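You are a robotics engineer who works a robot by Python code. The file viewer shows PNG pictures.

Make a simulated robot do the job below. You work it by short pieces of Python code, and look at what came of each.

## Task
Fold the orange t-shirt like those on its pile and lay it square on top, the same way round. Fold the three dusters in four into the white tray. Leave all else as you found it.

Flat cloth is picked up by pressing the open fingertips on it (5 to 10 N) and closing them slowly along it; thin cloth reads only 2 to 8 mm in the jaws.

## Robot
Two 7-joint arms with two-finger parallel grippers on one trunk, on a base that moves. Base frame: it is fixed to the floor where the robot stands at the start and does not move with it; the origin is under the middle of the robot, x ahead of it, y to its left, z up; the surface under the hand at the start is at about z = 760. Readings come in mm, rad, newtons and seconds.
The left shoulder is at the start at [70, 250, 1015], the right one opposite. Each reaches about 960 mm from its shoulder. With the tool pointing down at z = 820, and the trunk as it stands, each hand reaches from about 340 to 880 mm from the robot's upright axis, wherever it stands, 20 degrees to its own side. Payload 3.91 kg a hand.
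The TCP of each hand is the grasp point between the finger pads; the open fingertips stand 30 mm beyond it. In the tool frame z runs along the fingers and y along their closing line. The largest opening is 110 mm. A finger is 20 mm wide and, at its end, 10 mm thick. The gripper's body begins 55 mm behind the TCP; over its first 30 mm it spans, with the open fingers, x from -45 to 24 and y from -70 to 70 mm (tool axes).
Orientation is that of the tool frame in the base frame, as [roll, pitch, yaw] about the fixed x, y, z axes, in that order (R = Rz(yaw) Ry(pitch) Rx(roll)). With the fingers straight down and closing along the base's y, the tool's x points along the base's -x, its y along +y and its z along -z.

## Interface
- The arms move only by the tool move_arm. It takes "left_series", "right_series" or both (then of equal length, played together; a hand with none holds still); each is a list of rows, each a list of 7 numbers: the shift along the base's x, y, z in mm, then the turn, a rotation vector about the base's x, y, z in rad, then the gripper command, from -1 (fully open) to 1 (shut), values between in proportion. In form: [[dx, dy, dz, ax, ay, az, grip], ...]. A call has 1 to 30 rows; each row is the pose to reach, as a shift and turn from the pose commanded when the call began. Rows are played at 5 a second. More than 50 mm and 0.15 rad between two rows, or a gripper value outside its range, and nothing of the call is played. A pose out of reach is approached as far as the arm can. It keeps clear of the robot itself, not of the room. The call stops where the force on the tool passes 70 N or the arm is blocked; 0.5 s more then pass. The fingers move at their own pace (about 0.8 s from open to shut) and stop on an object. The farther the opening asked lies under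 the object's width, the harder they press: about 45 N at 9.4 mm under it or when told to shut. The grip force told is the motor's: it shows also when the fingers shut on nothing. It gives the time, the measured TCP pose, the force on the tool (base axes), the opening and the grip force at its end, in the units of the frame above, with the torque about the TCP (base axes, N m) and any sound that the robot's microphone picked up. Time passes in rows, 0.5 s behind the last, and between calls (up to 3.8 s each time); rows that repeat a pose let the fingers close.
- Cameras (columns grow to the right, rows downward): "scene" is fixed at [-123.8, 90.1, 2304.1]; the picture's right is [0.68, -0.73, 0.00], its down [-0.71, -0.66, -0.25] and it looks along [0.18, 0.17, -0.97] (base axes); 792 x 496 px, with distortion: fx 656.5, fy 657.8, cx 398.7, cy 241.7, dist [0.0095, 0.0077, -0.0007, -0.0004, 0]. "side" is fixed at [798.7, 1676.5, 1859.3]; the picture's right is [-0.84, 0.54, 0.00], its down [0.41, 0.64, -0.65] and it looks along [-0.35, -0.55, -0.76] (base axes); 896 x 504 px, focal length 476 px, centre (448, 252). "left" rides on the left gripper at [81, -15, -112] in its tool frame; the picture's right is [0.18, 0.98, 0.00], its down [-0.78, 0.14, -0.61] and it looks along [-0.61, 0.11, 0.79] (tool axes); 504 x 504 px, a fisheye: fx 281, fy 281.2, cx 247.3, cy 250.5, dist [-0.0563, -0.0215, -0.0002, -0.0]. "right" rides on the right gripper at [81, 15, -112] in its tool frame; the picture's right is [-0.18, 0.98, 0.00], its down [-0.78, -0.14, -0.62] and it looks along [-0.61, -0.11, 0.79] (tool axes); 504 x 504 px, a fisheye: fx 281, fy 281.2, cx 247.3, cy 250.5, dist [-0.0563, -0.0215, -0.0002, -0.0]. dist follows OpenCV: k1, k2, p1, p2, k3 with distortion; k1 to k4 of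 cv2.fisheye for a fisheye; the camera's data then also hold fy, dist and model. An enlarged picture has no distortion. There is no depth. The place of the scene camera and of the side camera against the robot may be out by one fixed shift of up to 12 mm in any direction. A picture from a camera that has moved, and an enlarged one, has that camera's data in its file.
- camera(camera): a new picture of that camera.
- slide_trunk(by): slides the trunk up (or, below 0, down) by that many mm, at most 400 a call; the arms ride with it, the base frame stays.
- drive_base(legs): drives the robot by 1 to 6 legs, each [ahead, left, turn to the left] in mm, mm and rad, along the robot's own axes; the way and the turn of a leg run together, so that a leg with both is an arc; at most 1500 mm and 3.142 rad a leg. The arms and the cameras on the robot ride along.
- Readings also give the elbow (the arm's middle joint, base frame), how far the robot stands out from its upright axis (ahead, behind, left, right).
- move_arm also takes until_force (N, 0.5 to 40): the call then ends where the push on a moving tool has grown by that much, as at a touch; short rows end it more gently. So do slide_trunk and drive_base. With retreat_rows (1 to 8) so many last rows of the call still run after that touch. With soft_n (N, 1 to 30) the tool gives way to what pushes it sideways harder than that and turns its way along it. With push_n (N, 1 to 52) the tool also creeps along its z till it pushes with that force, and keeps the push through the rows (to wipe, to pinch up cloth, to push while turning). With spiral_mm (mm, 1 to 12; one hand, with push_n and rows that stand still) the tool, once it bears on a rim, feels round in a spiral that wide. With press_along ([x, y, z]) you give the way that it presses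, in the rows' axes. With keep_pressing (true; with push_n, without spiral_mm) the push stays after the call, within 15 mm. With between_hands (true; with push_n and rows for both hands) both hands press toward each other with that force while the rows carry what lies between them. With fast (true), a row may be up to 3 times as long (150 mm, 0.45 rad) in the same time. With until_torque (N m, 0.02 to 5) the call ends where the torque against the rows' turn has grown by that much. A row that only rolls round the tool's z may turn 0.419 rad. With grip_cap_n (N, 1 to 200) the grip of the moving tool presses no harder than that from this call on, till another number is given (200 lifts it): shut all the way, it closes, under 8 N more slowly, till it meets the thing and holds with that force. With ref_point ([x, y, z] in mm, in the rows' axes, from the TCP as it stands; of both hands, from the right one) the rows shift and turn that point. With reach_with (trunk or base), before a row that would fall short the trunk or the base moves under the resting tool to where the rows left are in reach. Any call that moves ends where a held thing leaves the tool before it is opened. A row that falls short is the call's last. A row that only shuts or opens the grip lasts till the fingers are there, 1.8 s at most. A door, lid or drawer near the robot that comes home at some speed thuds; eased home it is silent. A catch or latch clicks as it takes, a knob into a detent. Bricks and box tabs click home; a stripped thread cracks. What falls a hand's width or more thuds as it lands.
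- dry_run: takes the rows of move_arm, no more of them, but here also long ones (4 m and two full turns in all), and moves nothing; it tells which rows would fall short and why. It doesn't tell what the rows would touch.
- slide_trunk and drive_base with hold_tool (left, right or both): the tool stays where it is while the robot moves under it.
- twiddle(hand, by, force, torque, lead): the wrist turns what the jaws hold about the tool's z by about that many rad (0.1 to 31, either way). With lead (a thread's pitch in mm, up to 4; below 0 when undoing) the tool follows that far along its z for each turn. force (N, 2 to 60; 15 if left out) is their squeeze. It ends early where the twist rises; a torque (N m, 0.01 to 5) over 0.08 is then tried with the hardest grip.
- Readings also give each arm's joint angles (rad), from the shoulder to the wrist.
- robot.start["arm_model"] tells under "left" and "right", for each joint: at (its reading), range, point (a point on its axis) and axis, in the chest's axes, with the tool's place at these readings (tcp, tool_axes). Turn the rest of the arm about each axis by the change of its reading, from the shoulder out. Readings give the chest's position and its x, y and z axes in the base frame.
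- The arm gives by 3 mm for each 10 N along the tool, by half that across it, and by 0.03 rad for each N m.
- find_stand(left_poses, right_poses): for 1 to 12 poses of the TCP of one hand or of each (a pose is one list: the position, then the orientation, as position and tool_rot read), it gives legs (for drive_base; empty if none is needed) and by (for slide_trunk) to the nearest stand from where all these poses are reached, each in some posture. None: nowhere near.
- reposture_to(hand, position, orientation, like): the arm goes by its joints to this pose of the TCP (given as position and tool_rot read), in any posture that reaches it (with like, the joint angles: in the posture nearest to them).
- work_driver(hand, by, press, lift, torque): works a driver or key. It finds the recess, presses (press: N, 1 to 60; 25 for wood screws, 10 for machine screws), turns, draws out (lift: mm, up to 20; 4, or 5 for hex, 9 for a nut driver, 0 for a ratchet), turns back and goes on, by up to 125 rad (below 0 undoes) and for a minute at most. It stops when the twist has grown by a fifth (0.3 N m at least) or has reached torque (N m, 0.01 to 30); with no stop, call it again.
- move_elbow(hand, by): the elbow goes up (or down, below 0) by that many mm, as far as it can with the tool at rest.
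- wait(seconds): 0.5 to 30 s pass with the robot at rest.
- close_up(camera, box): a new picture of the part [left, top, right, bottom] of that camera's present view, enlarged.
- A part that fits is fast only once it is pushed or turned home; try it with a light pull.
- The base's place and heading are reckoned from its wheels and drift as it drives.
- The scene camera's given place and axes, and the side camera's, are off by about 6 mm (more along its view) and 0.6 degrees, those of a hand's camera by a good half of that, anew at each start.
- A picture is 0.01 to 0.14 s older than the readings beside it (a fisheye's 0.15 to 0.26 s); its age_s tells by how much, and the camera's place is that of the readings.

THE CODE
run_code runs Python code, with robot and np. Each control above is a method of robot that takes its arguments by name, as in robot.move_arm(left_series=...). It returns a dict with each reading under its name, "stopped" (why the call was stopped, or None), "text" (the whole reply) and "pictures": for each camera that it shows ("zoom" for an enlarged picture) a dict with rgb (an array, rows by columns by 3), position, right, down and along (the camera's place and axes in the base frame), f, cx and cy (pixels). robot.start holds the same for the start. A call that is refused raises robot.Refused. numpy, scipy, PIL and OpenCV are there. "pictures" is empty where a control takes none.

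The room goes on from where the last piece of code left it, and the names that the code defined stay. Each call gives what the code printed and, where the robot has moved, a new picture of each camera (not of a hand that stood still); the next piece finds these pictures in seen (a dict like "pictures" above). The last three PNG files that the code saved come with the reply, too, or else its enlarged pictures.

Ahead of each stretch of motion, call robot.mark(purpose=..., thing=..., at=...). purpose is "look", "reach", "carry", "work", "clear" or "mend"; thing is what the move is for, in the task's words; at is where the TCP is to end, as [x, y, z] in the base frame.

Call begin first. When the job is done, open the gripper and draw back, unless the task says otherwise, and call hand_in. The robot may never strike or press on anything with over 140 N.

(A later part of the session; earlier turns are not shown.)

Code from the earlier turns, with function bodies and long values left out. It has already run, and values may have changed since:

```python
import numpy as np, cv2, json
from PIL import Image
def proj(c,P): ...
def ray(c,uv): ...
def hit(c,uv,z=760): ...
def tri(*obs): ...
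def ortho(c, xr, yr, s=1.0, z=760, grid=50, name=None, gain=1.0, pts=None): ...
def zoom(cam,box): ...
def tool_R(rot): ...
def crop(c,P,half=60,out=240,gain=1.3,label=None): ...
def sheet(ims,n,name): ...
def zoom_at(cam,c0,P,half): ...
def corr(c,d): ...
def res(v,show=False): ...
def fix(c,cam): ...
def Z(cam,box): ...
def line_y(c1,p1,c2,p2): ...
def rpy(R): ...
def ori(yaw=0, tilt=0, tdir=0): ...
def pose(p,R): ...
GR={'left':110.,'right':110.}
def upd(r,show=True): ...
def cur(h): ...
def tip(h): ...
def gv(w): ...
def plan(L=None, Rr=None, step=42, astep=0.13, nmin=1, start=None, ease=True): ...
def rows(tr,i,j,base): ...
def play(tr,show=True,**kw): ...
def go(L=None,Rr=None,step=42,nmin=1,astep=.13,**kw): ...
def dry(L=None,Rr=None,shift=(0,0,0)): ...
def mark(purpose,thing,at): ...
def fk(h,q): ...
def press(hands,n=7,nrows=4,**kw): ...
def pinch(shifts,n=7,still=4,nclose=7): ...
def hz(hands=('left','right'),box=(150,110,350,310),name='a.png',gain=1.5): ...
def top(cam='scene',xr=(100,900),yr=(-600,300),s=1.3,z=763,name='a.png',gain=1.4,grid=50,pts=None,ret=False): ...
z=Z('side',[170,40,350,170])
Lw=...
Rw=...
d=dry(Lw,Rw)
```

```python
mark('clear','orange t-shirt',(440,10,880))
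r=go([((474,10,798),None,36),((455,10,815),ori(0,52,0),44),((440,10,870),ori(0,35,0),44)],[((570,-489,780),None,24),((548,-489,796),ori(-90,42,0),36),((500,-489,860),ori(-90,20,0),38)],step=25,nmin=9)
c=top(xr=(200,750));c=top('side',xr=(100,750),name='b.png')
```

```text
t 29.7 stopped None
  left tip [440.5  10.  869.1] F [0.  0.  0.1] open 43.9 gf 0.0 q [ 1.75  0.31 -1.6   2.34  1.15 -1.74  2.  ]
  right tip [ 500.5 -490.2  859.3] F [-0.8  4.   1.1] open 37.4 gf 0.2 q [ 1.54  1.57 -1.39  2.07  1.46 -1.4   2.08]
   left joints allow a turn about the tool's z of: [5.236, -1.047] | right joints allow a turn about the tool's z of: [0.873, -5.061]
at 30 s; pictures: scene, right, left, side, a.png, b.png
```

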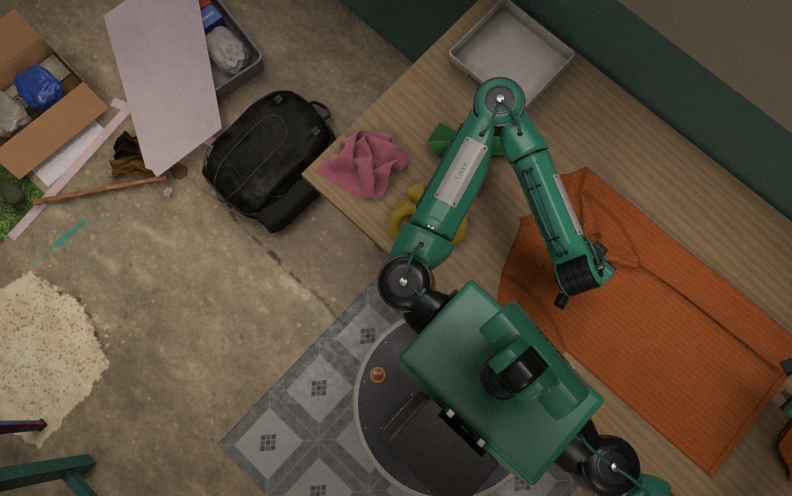

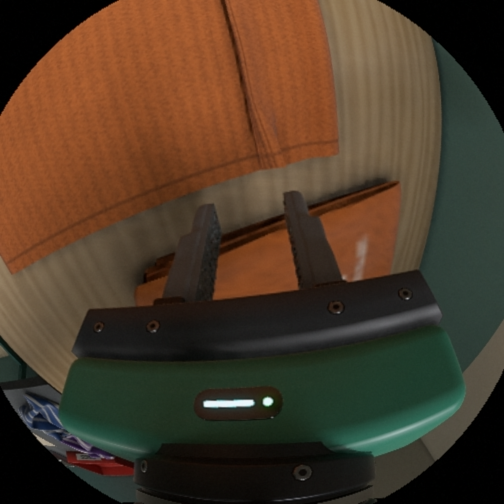

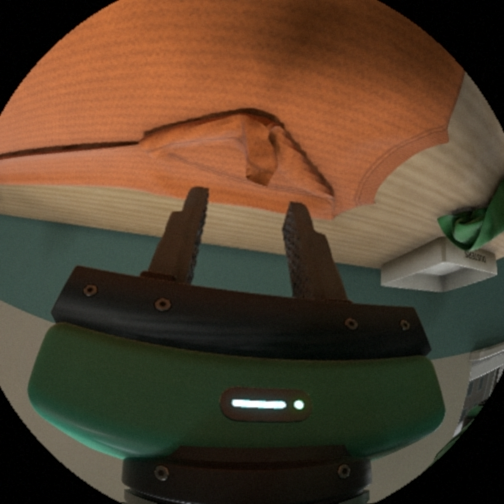

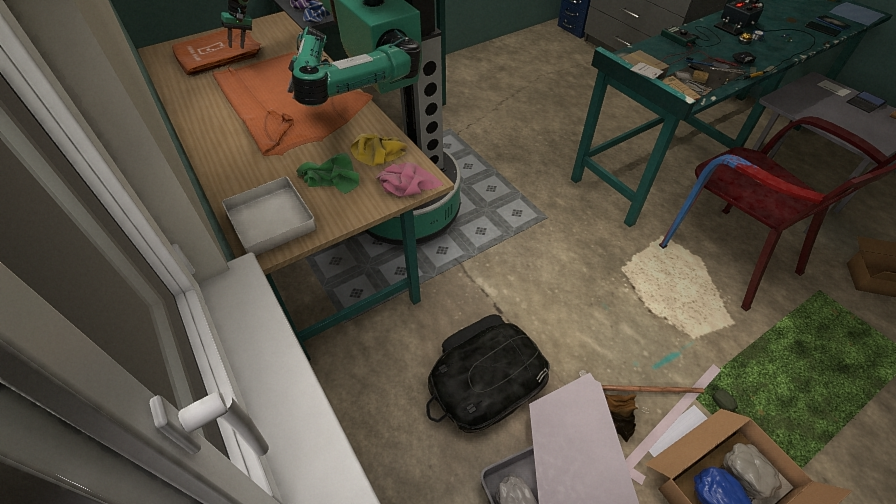

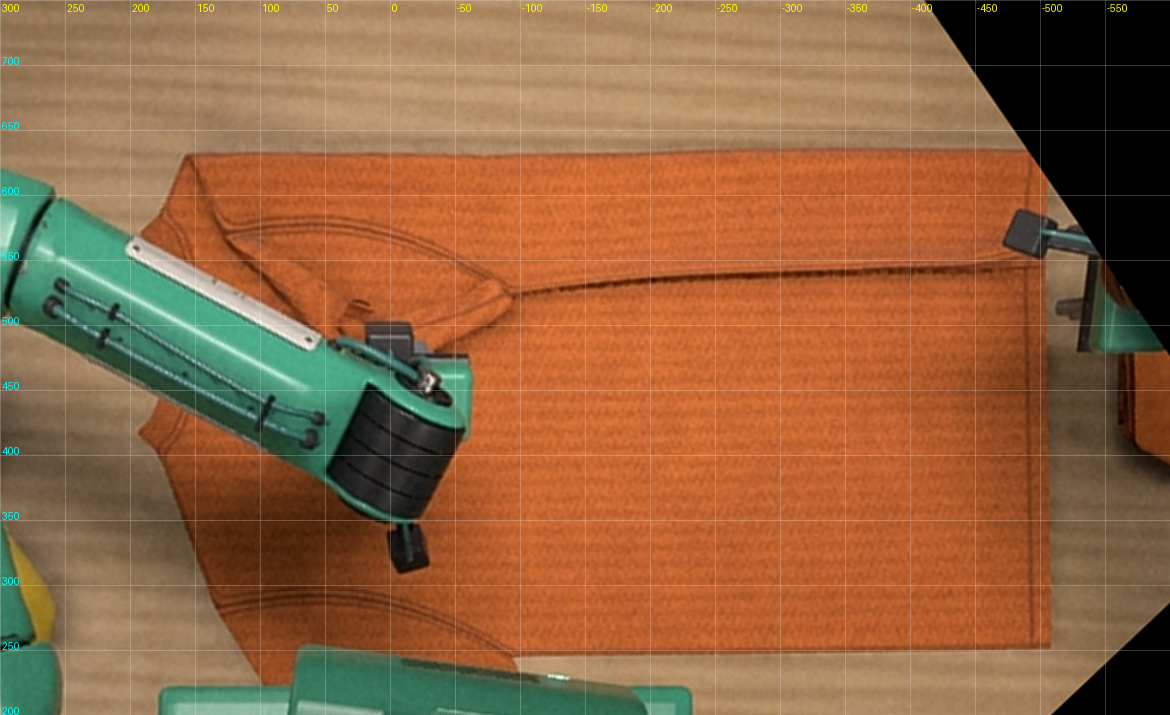

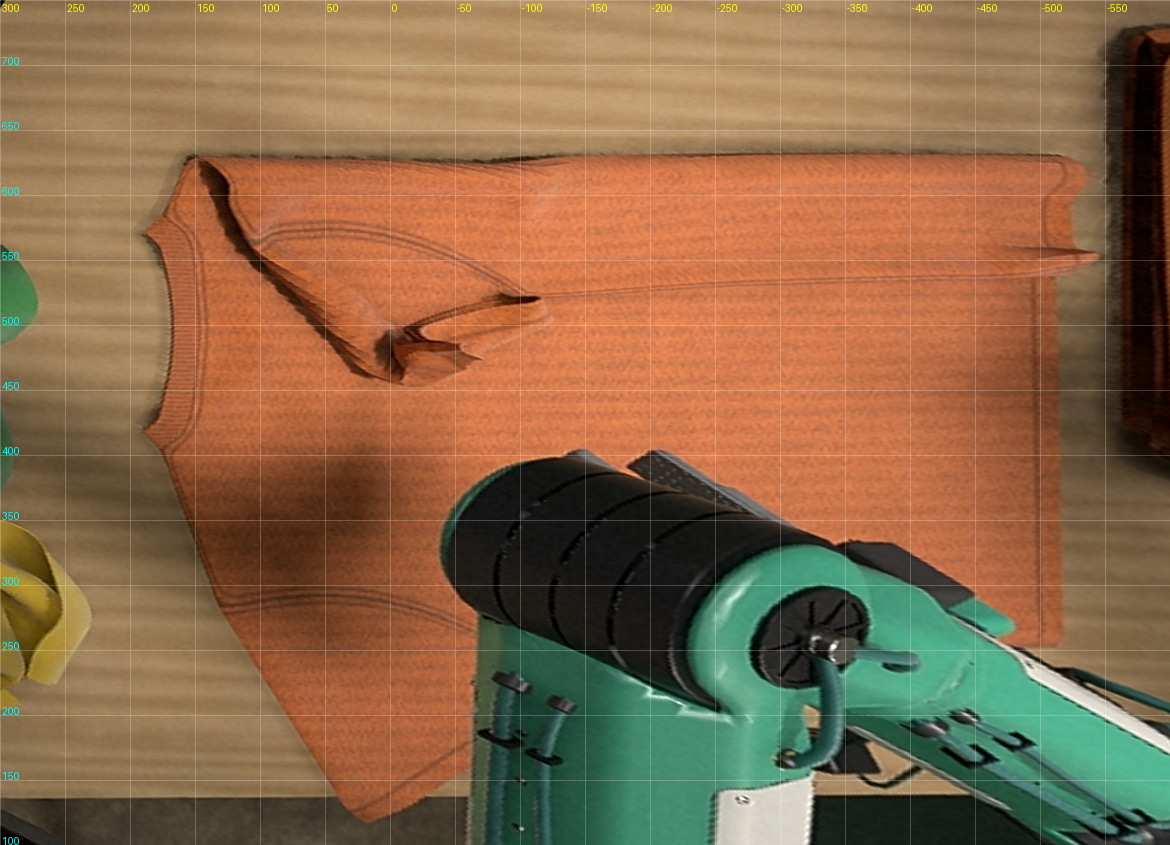

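```python
def sv(c,name,gain=1.5): Image.fromarray(np.clip(c['rgb']*float(gain),0,255).astype(np.uint8)).save(name)
z1=Z('side',[245,98,325,143]);sv(z1,'a.png')
z2=zoom('left',[130,70,350,240]);sv(z2,'b.png',1.2)
z3=Z('scene',[570,205,660,275]);sv(z3,'c.png',1.6)
```

```text
at 30 s; pictures: a.png, b.png, c.png
```

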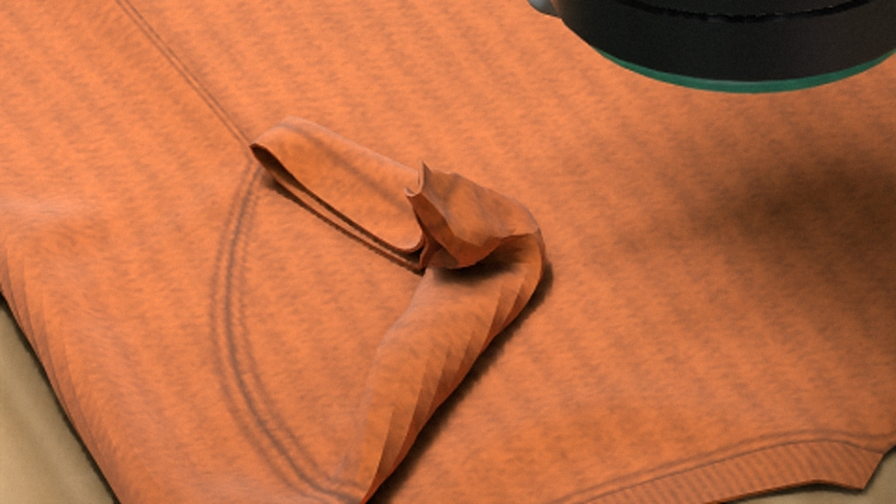

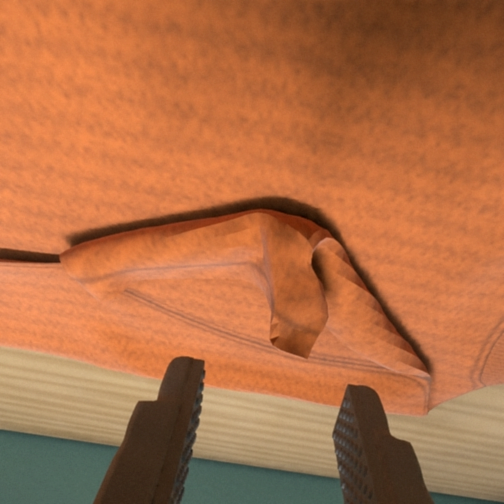

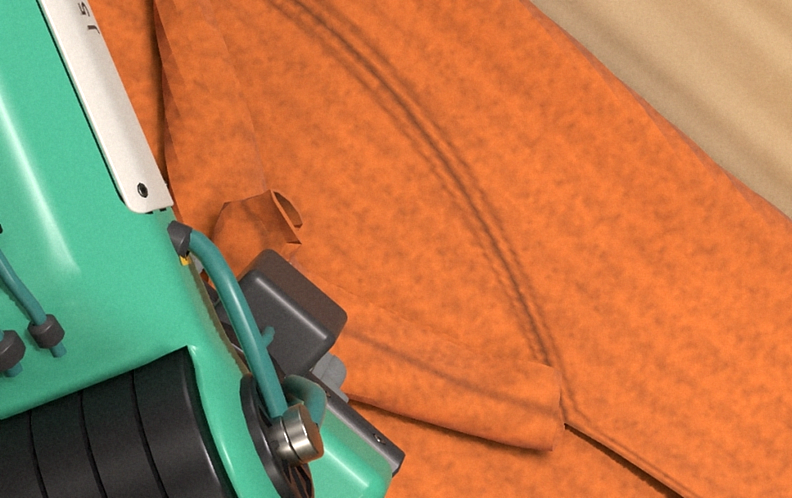

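```python
print(tri((z1,(418,185)),(z3,(285,205))))
Lw=[((505,14,850),ori(0,14,0),20),((540,14,800),ori(0,0,0),14),((525,14,777),ori(0,0,0),14),((465,14,775),ori(0,0,0),14),((425,14,772),ori(0,8,0),14),((385,14,771),ori(0,12,0),14),((365,14,800),ori(0,10,0),20),((370,14,850),ori(-20,4,0),30)]
d=dry(Lw)
mark('work','orange t-shirt',(385,14,801))
if 'every row' in d['text']:
    r=go(Lw,step=28)
    z1=Z('side',[245,90,335,143]);sv(z1,'a.png');c=top(xr=(200,750),name='b.png')
```

```text
(array([495.66620256,  25.44466914, 815.68235959]), [0.11753149037856434, 0.11753149037870612])
every row is in reach
t 34.3 stopped None
  left tip [370.5  13.3 850.4] F [ 0.2  0.5 -0.2] open 29.9 gf 0.1 q [ 1.66  0.36 -1.47  2.24  1.64 -1.65  1.54]
  right tip [ 500.3 -490.   859.6] F [-0.8  4.1  1.4] open 37.4 gf 0.0 q [ 1.54  1.57 -1.39  2.07  1.46 -1.4   2.08]
   left joints allow a turn about the tool's z of: [4.538, -1.396]
at 34 s; pictures: scene, left, side, a.png, b.png
```

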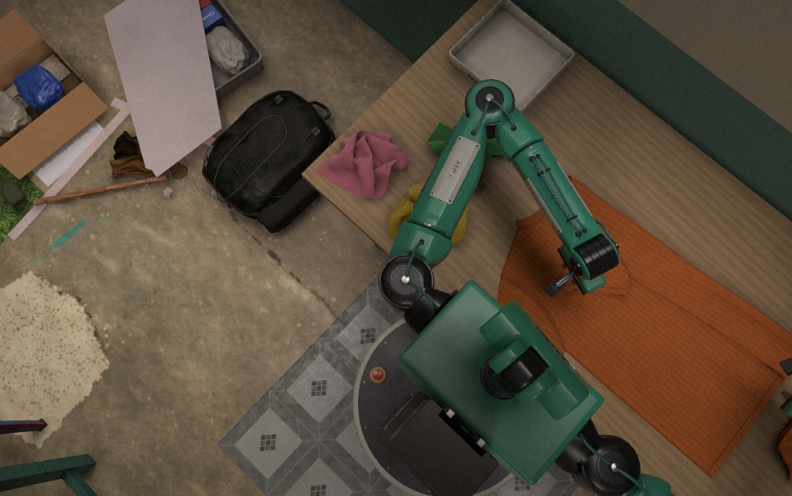

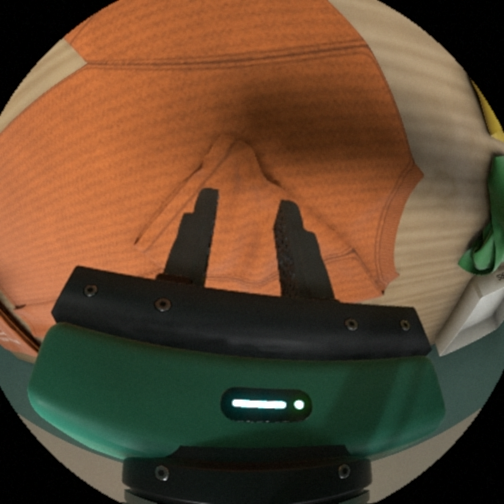

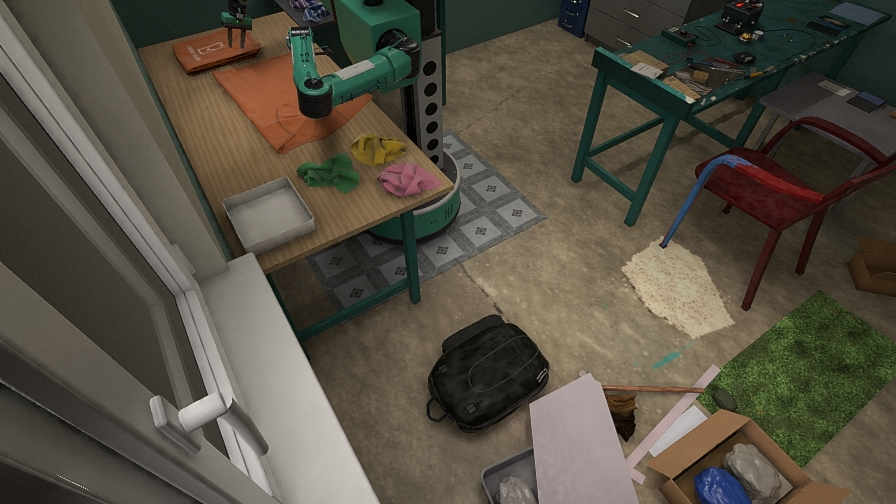

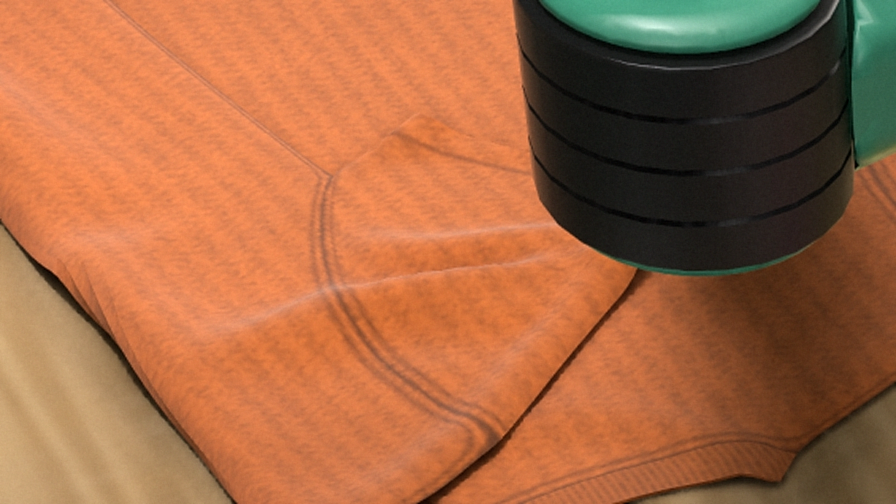

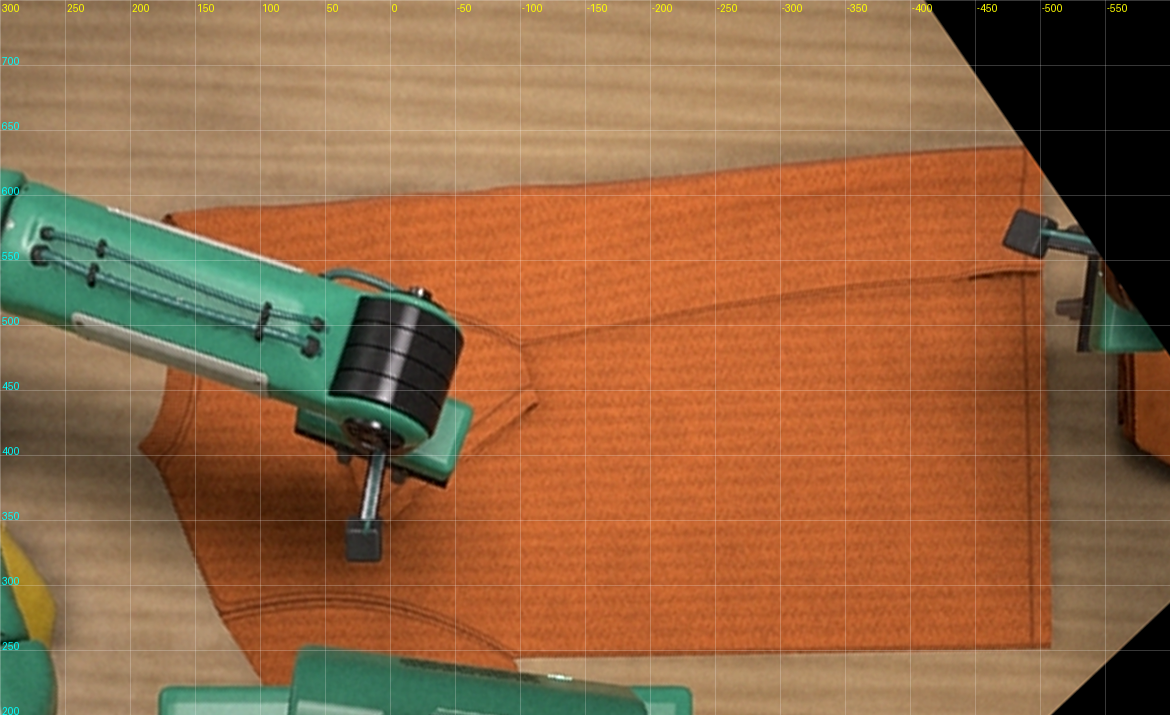

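```python
z1=Z('side',[245,95,345,160]);sv(z1,'a.png')
z2=zoom('left',[130,90,350,290]);sv(z2,'b.png',1.6)
ortho(seen['left'],(250,650),(-200,220),2.2,z=767,name='c.png',gain=1.5)
```

```text
at 34 s; pictures: a.png, b.png, c.png
```

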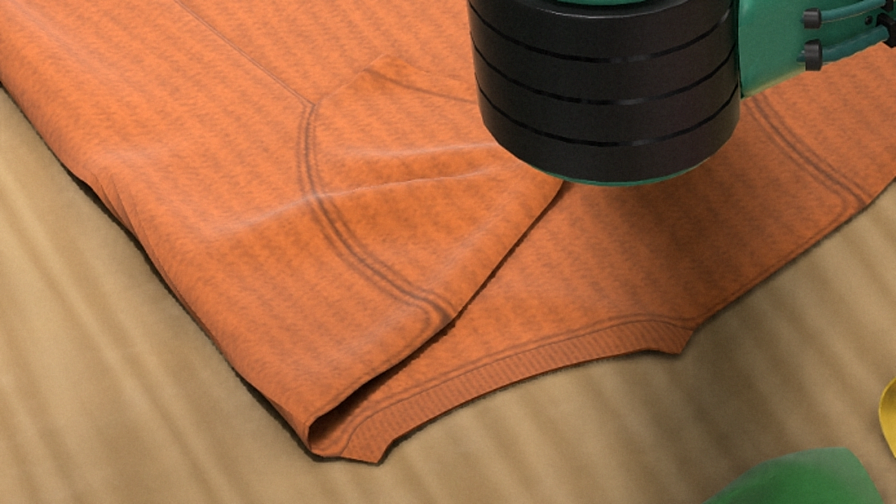

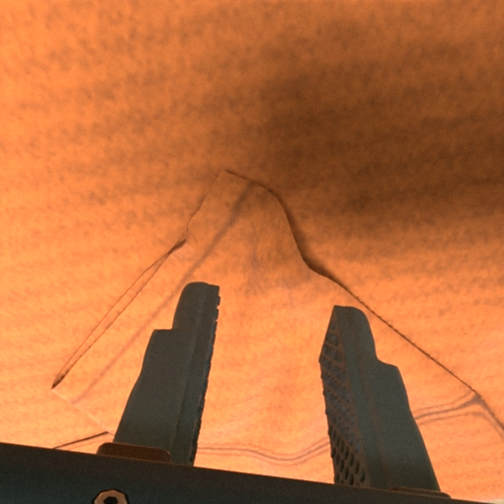

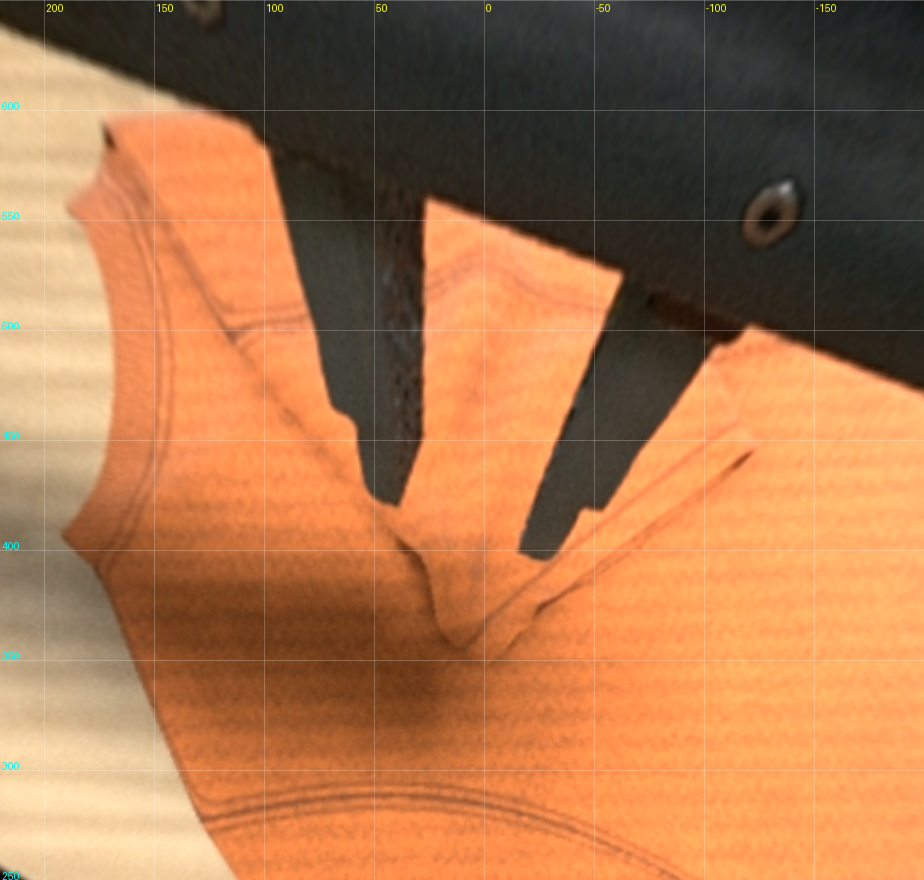

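```python
mark('mend','orange t-shirt',(383,-2,794))
r=go([((380,0,810),ori(-5),50),((383,-2,774),ori(0),52)],step=30)
def touch(h,depth=16,f=1.5,back=0,n=4):
    g=gv(GR[h]);rs=[[0,0,-depth*k/n,0,0,0,g] for k in range(1,n+1)];kw={}
    if back: rs.append([0,0,-depth+back,0,0,0,g]);kw['retreat_rows']=1
    return upd(robot.move_arm(**{h+'_series':rs},until_force=f,**kw))
r=touch('left',16,1.5,n=8)
hz(('left',))
```

```text
t 35.7 stopped None
  left tip [381.8  -1.7 773.6] F [0. 0. 0.] open 51.8 gf 0.1 q [ 1.52  0.33 -1.59  2.16  1.51 -1.57  1.83]
  right tip [ 500.2 -490.   859.7] F [-1.   3.9  0.9] open 37.4 gf 0.1 q [ 1.54  1.57 -1.39  2.07  1.46 -1.4   2.08]
   left joints allow a turn about the tool's z of: [4.712, -1.222]
t 37.4 stopped stopped in row 6 (left hand): the force on the tool changed by as much as was asked; the commanded pose now lies on the row's line, as far along as the tool got
  left tip [382.3  -2.2 766.3] F [-0.2  0.2  1.3] open 51.8 gf 0.1 q [ 1.51  0.33 -1.6   2.16  1.5  -1.57  1.83]
  right tip [ 500.2 -490.   859.6] F [-0.8  3.7  1.1] open 37.4 gf 0.1 q [ 1.54  1.57 -1.39  2.07  1.46 -1.4   2.08]
   left joints allow a turn about the tool's z of: [4.712, -1.222] | stopped in row 6 (left hand): the force on the tool changed by as much as was asked; the commanded pose now lies on the row's line, as far along as the tool got
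at 37 s; pictures: scene, left, side, a.png
```

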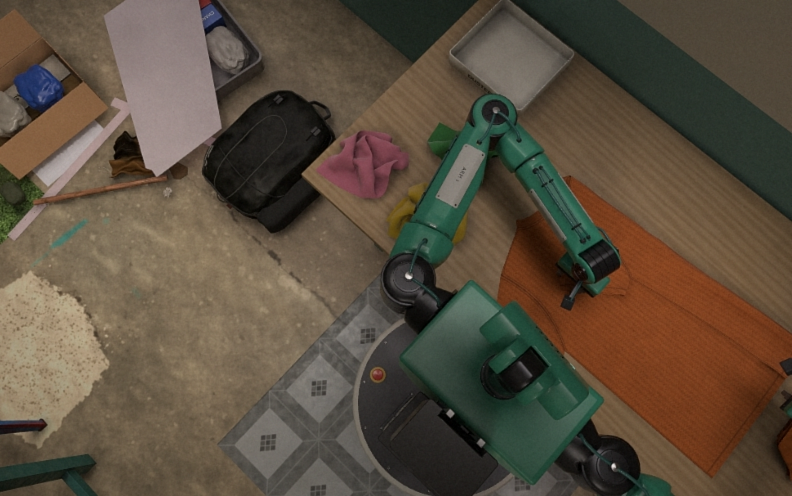

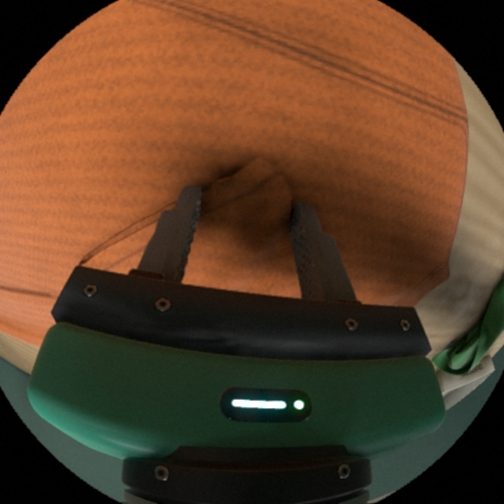

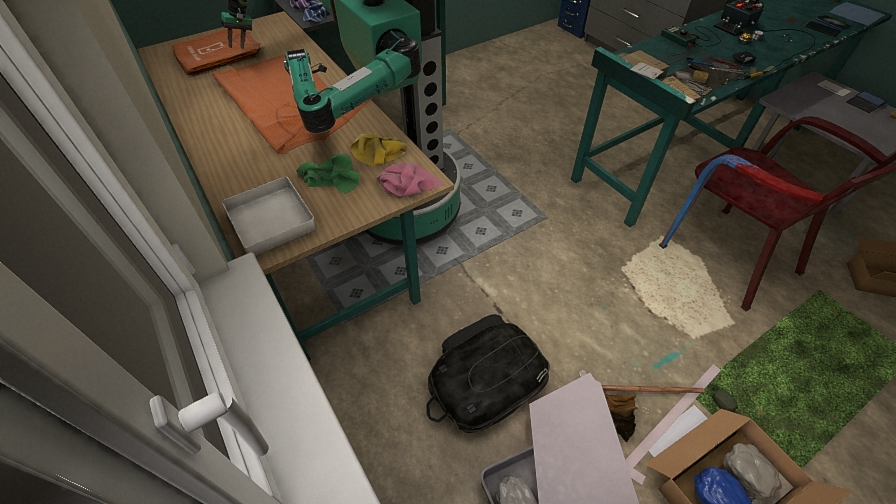

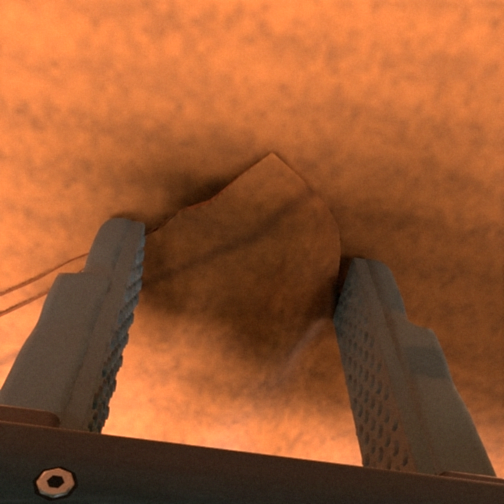

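```python
mark('mend','orange t-shirt',(410,-2,850))
rs=[[0,0,min(1.2,0.6*k),0,0,0,gv(52*(1-k/6))] for k in range(1,7)];rs.append(rs[-1])
r=upd(robot.move_arm(left_series=rs));GR['left']=0
if r['left_opening']>1.2:
    r=go([((392,-2,795),None),((425,0,830),None)],step=25)
hz(('left',),box=(100,60,400,360))
z1=Z('side',[245,85,365,160]);sv(z1,'b.png')
```

```text
t 40.0 stopped None
  left tip [382.5  -2.5 767.3] F [0.1 0.  0.4] open 4.3 gf 33.6 q [ 1.51  0.33 -1.6   2.16  1.5  -1.57  1.83]
  right tip [ 500.3 -490.   859.6] F [-0.8  3.8  1. ] open 37.4 gf 0.1 q [ 1.54  1.57 -1.39  2.07  1.46 -1.4   2.08]
   left joints allow a turn about the tool's z of: [4.712, -1.222]
t 41.2 stopped None
  left tip [ 4.250e+02 -2.000e-01  8.304e+02] F [-0.1 -0.1 -0.3] open 4.3 gf 33.4 q [ 1.6   0.35 -1.5   2.06  1.63 -1.63  1.71]
  right tip [ 500.3 -490.   859.6] F [-0.9  3.8  0.9] open 37.4 gf 0.1 q [ 1.54  1.57 -1.39  2.07  1.46 -1.4   2.08]
   left joints allow a turn about the tool's z of: [4.712, -1.222]
at 41 s; pictures: scene, left, side, a.png, b.png
```

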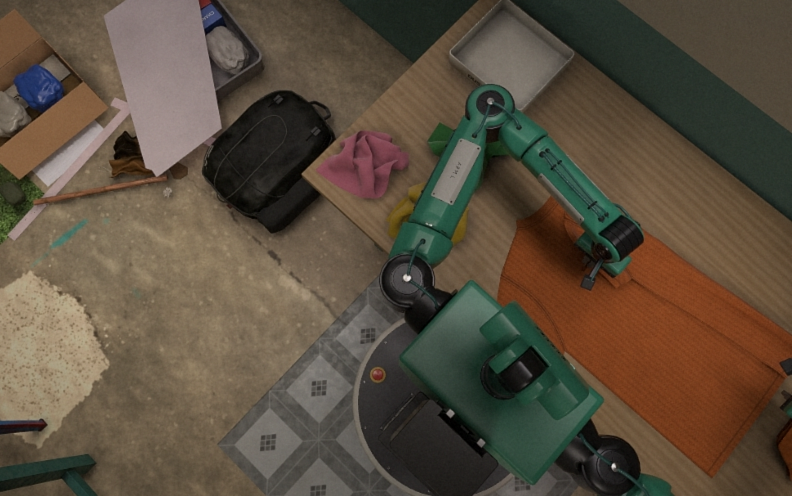

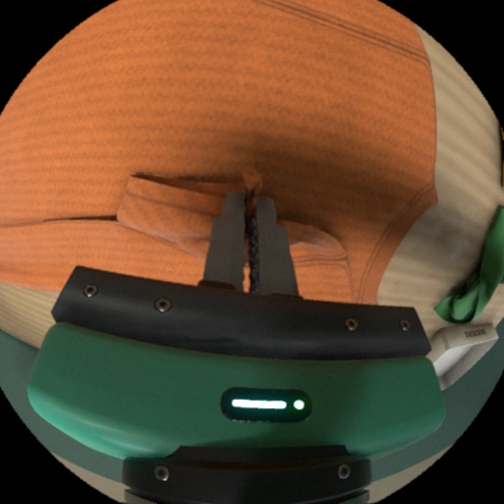

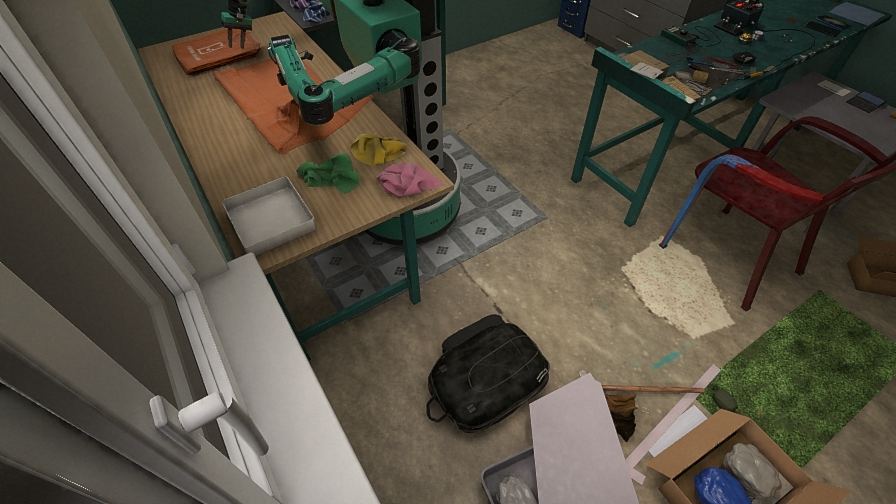

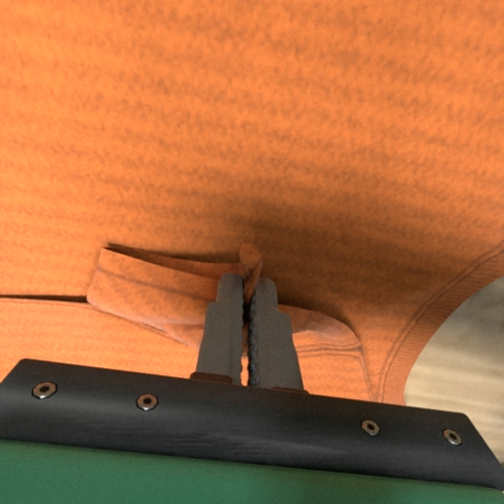

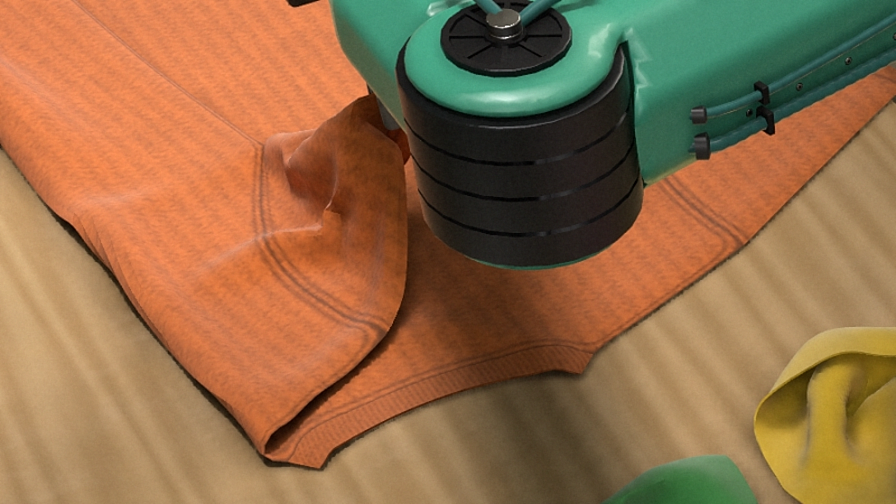

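```python
Lw=[((500,3,895),ori(0,0,0)),((600,6,925),ori(0,0,0)),((700,10,912),ori(0,3,0)),((768,12,872),ori(0,5,0))]
d=dry(Lw)
mark('mend','orange t-shirt',(765,12,902))
if 'every row' in d['text']:
    r=go(Lw,step=32)
    c=top(xr=(200,850));z=Z('side',[170,40,350,170]);sv(z,'b.png')
```

```text
every row is in reach
t 44.7 stopped None
  left tip [768.4  12.9 872.1] F [-0.5 -0.2 -0.4] open 4.3 gf 34.1 q [ 1.66  0.07 -1.49  0.83  1.52 -1.63  0.77]
  right tip [ 500.1 -489.9  859.8] F [-1.1  3.8  1.2] open 37.4 gf 0.0 q [ 1.54  1.57 -1.39  2.08  1.46 -1.4   2.08]
   left joints allow a turn about the tool's z of: [3.665, -2.269]
at 45 s; pictures: scene, left, side, a.png, b.png
```

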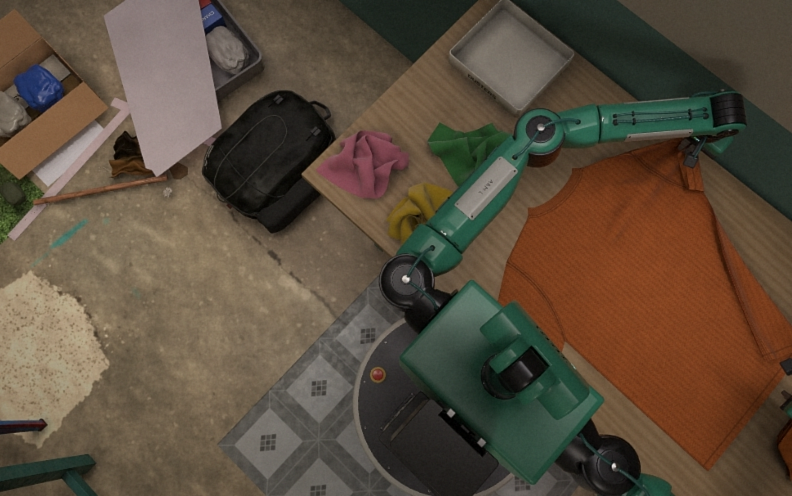

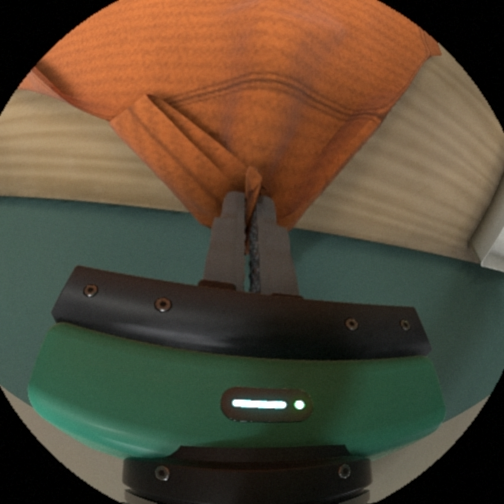

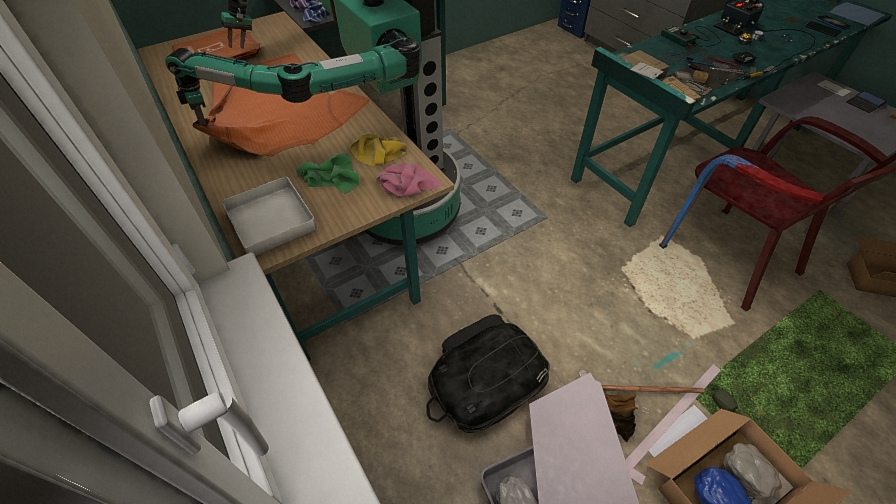

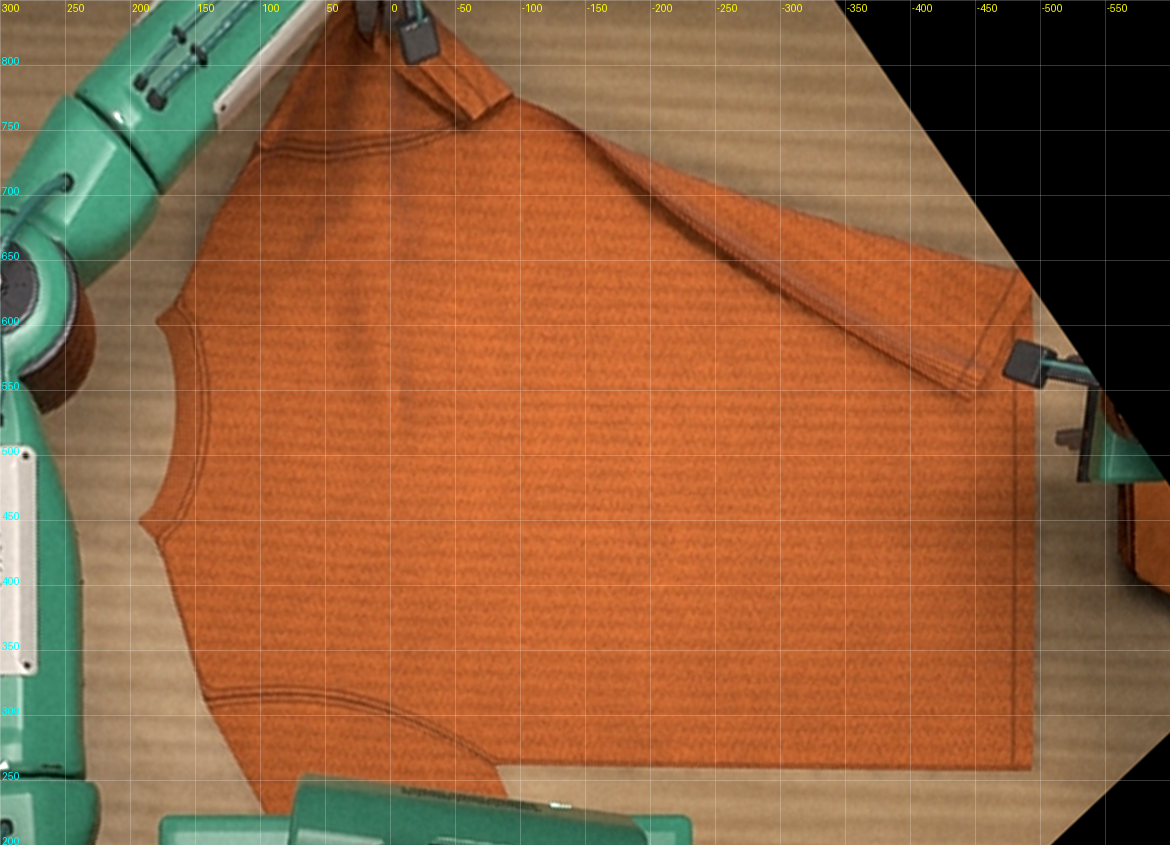

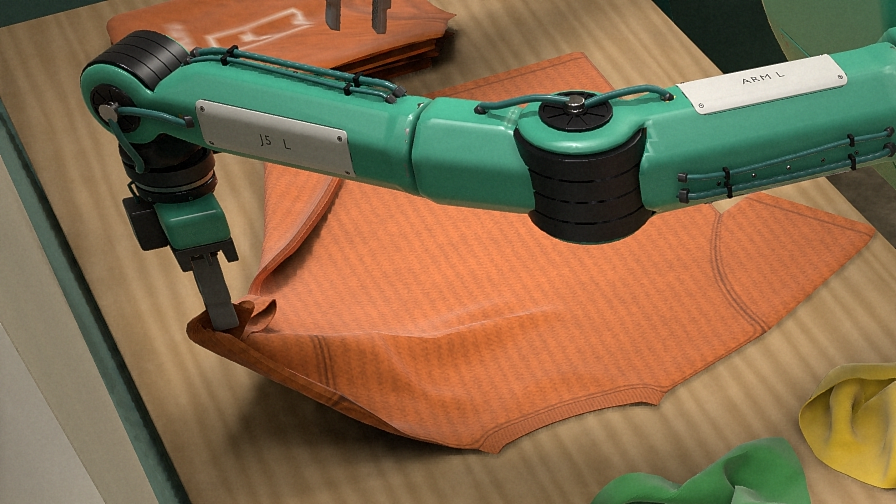

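```python
Lw=[((710,10,900),ori(0,5,0)),((630,6,900),ori(0,5,0)),((550,3,858),ori(0,5,0)),((488,0,800),ori(0,5,0))]
mark('work','orange t-shirt',(485,0,830))
r=go(Lw,step=30)
c=top(xr=(200,750));z=Z('side',[190,40,370,170]);sv(z,'b.png')
```

```text
t 48.0 stopped None
  left tip [487.9   0.  799.5] F [ 0.3 -0.1 -0.2] open 4.3 gf 33.5 q [ 1.57  0.36 -1.55  1.95  1.48 -1.59  1.58]
  right tip [ 500.3 -490.   859.6] F [-0.9  3.7  1.2] open 37.4 gf 0.0 q [ 1.54  1.57 -1.39  2.07  1.47 -1.4   2.08]
   left joints allow a turn about the tool's z of: [4.538, -1.396]
at 48 s; pictures: scene, left, side, a.png, b.png
```

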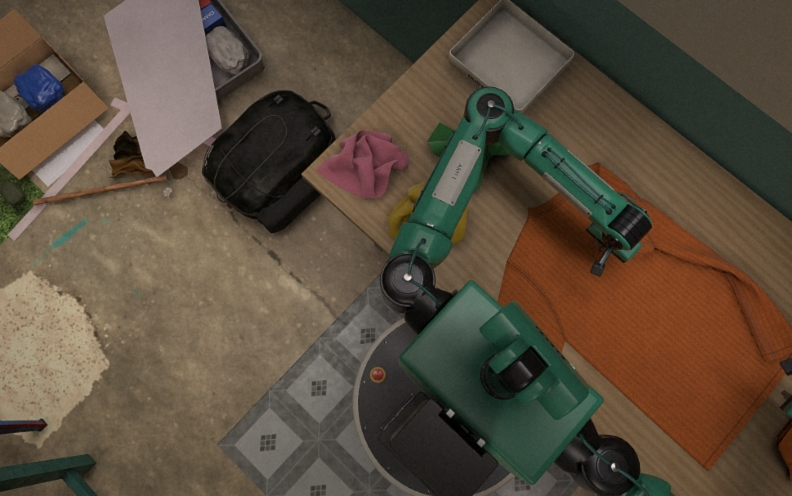

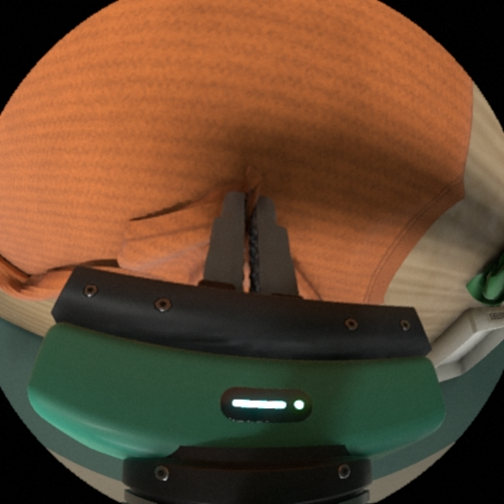

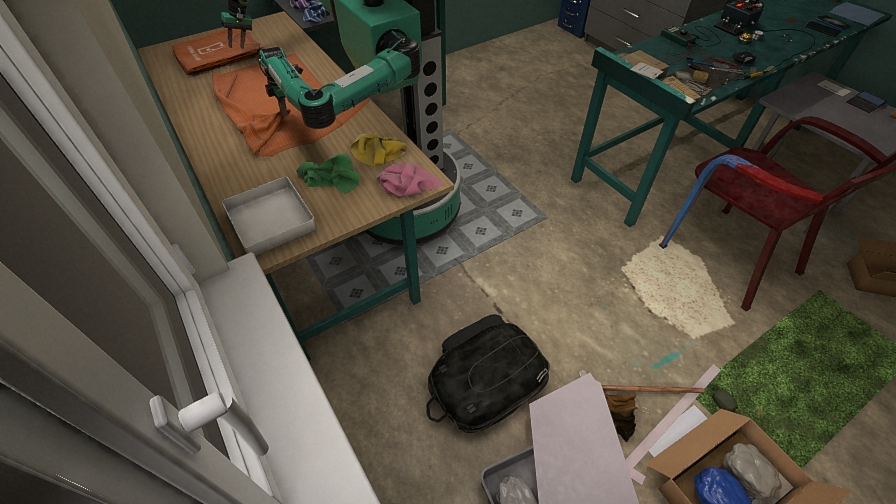

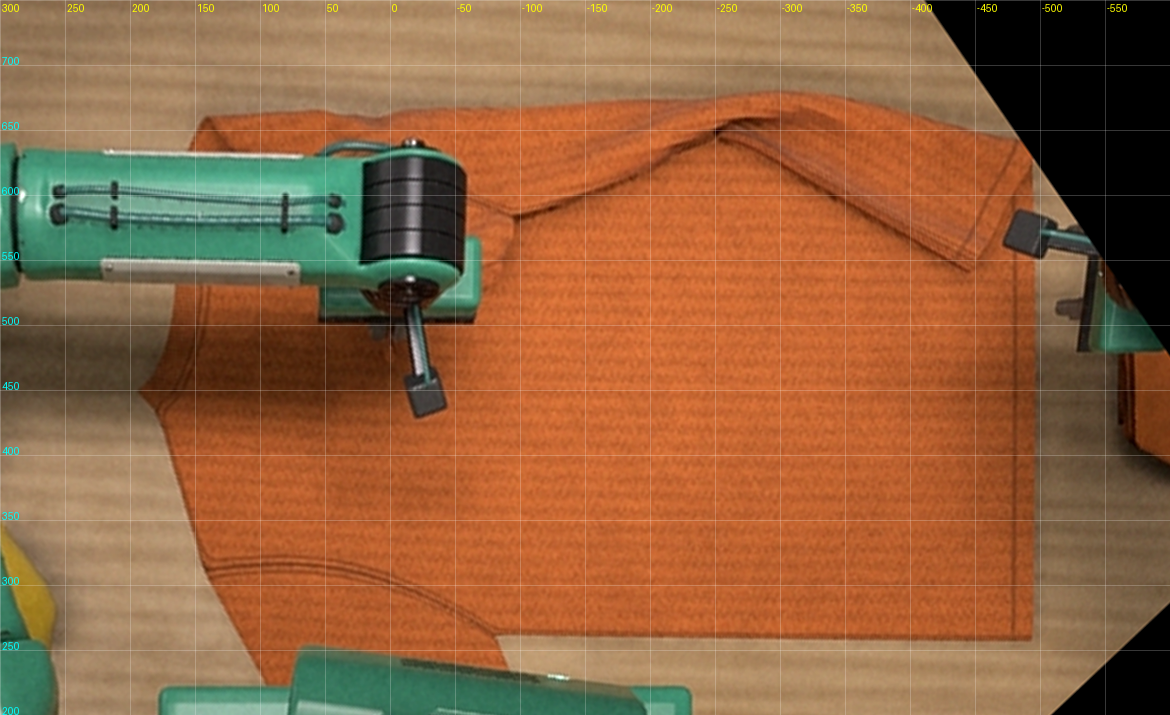

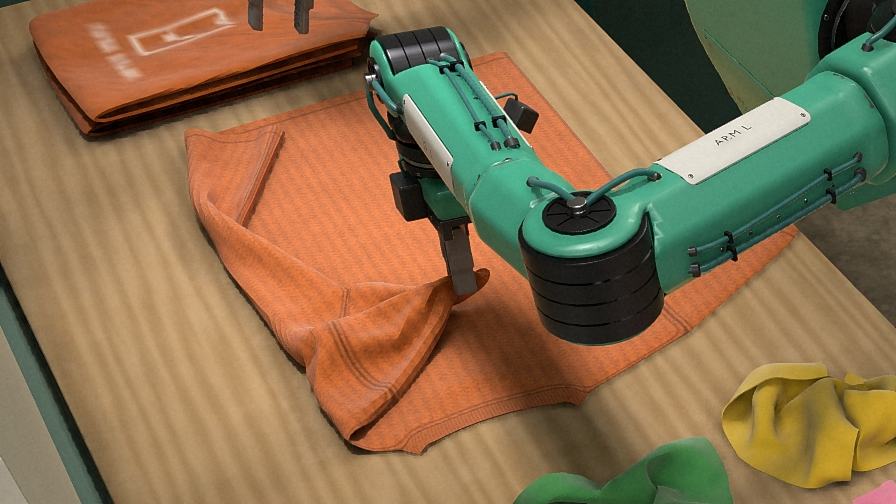

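```python
zr=zoom('right',[190,30,370,210]);sv(zr,'a.png',1.5)
z1=Z('side',[205,55,280,105]);sv(z1,'b.png')
z2=Z('scene',[720,290,792,380]);sv(z2,'c.png',1.6)
```

```text
at 48 s; pictures: a.png, b.png, c.png
```

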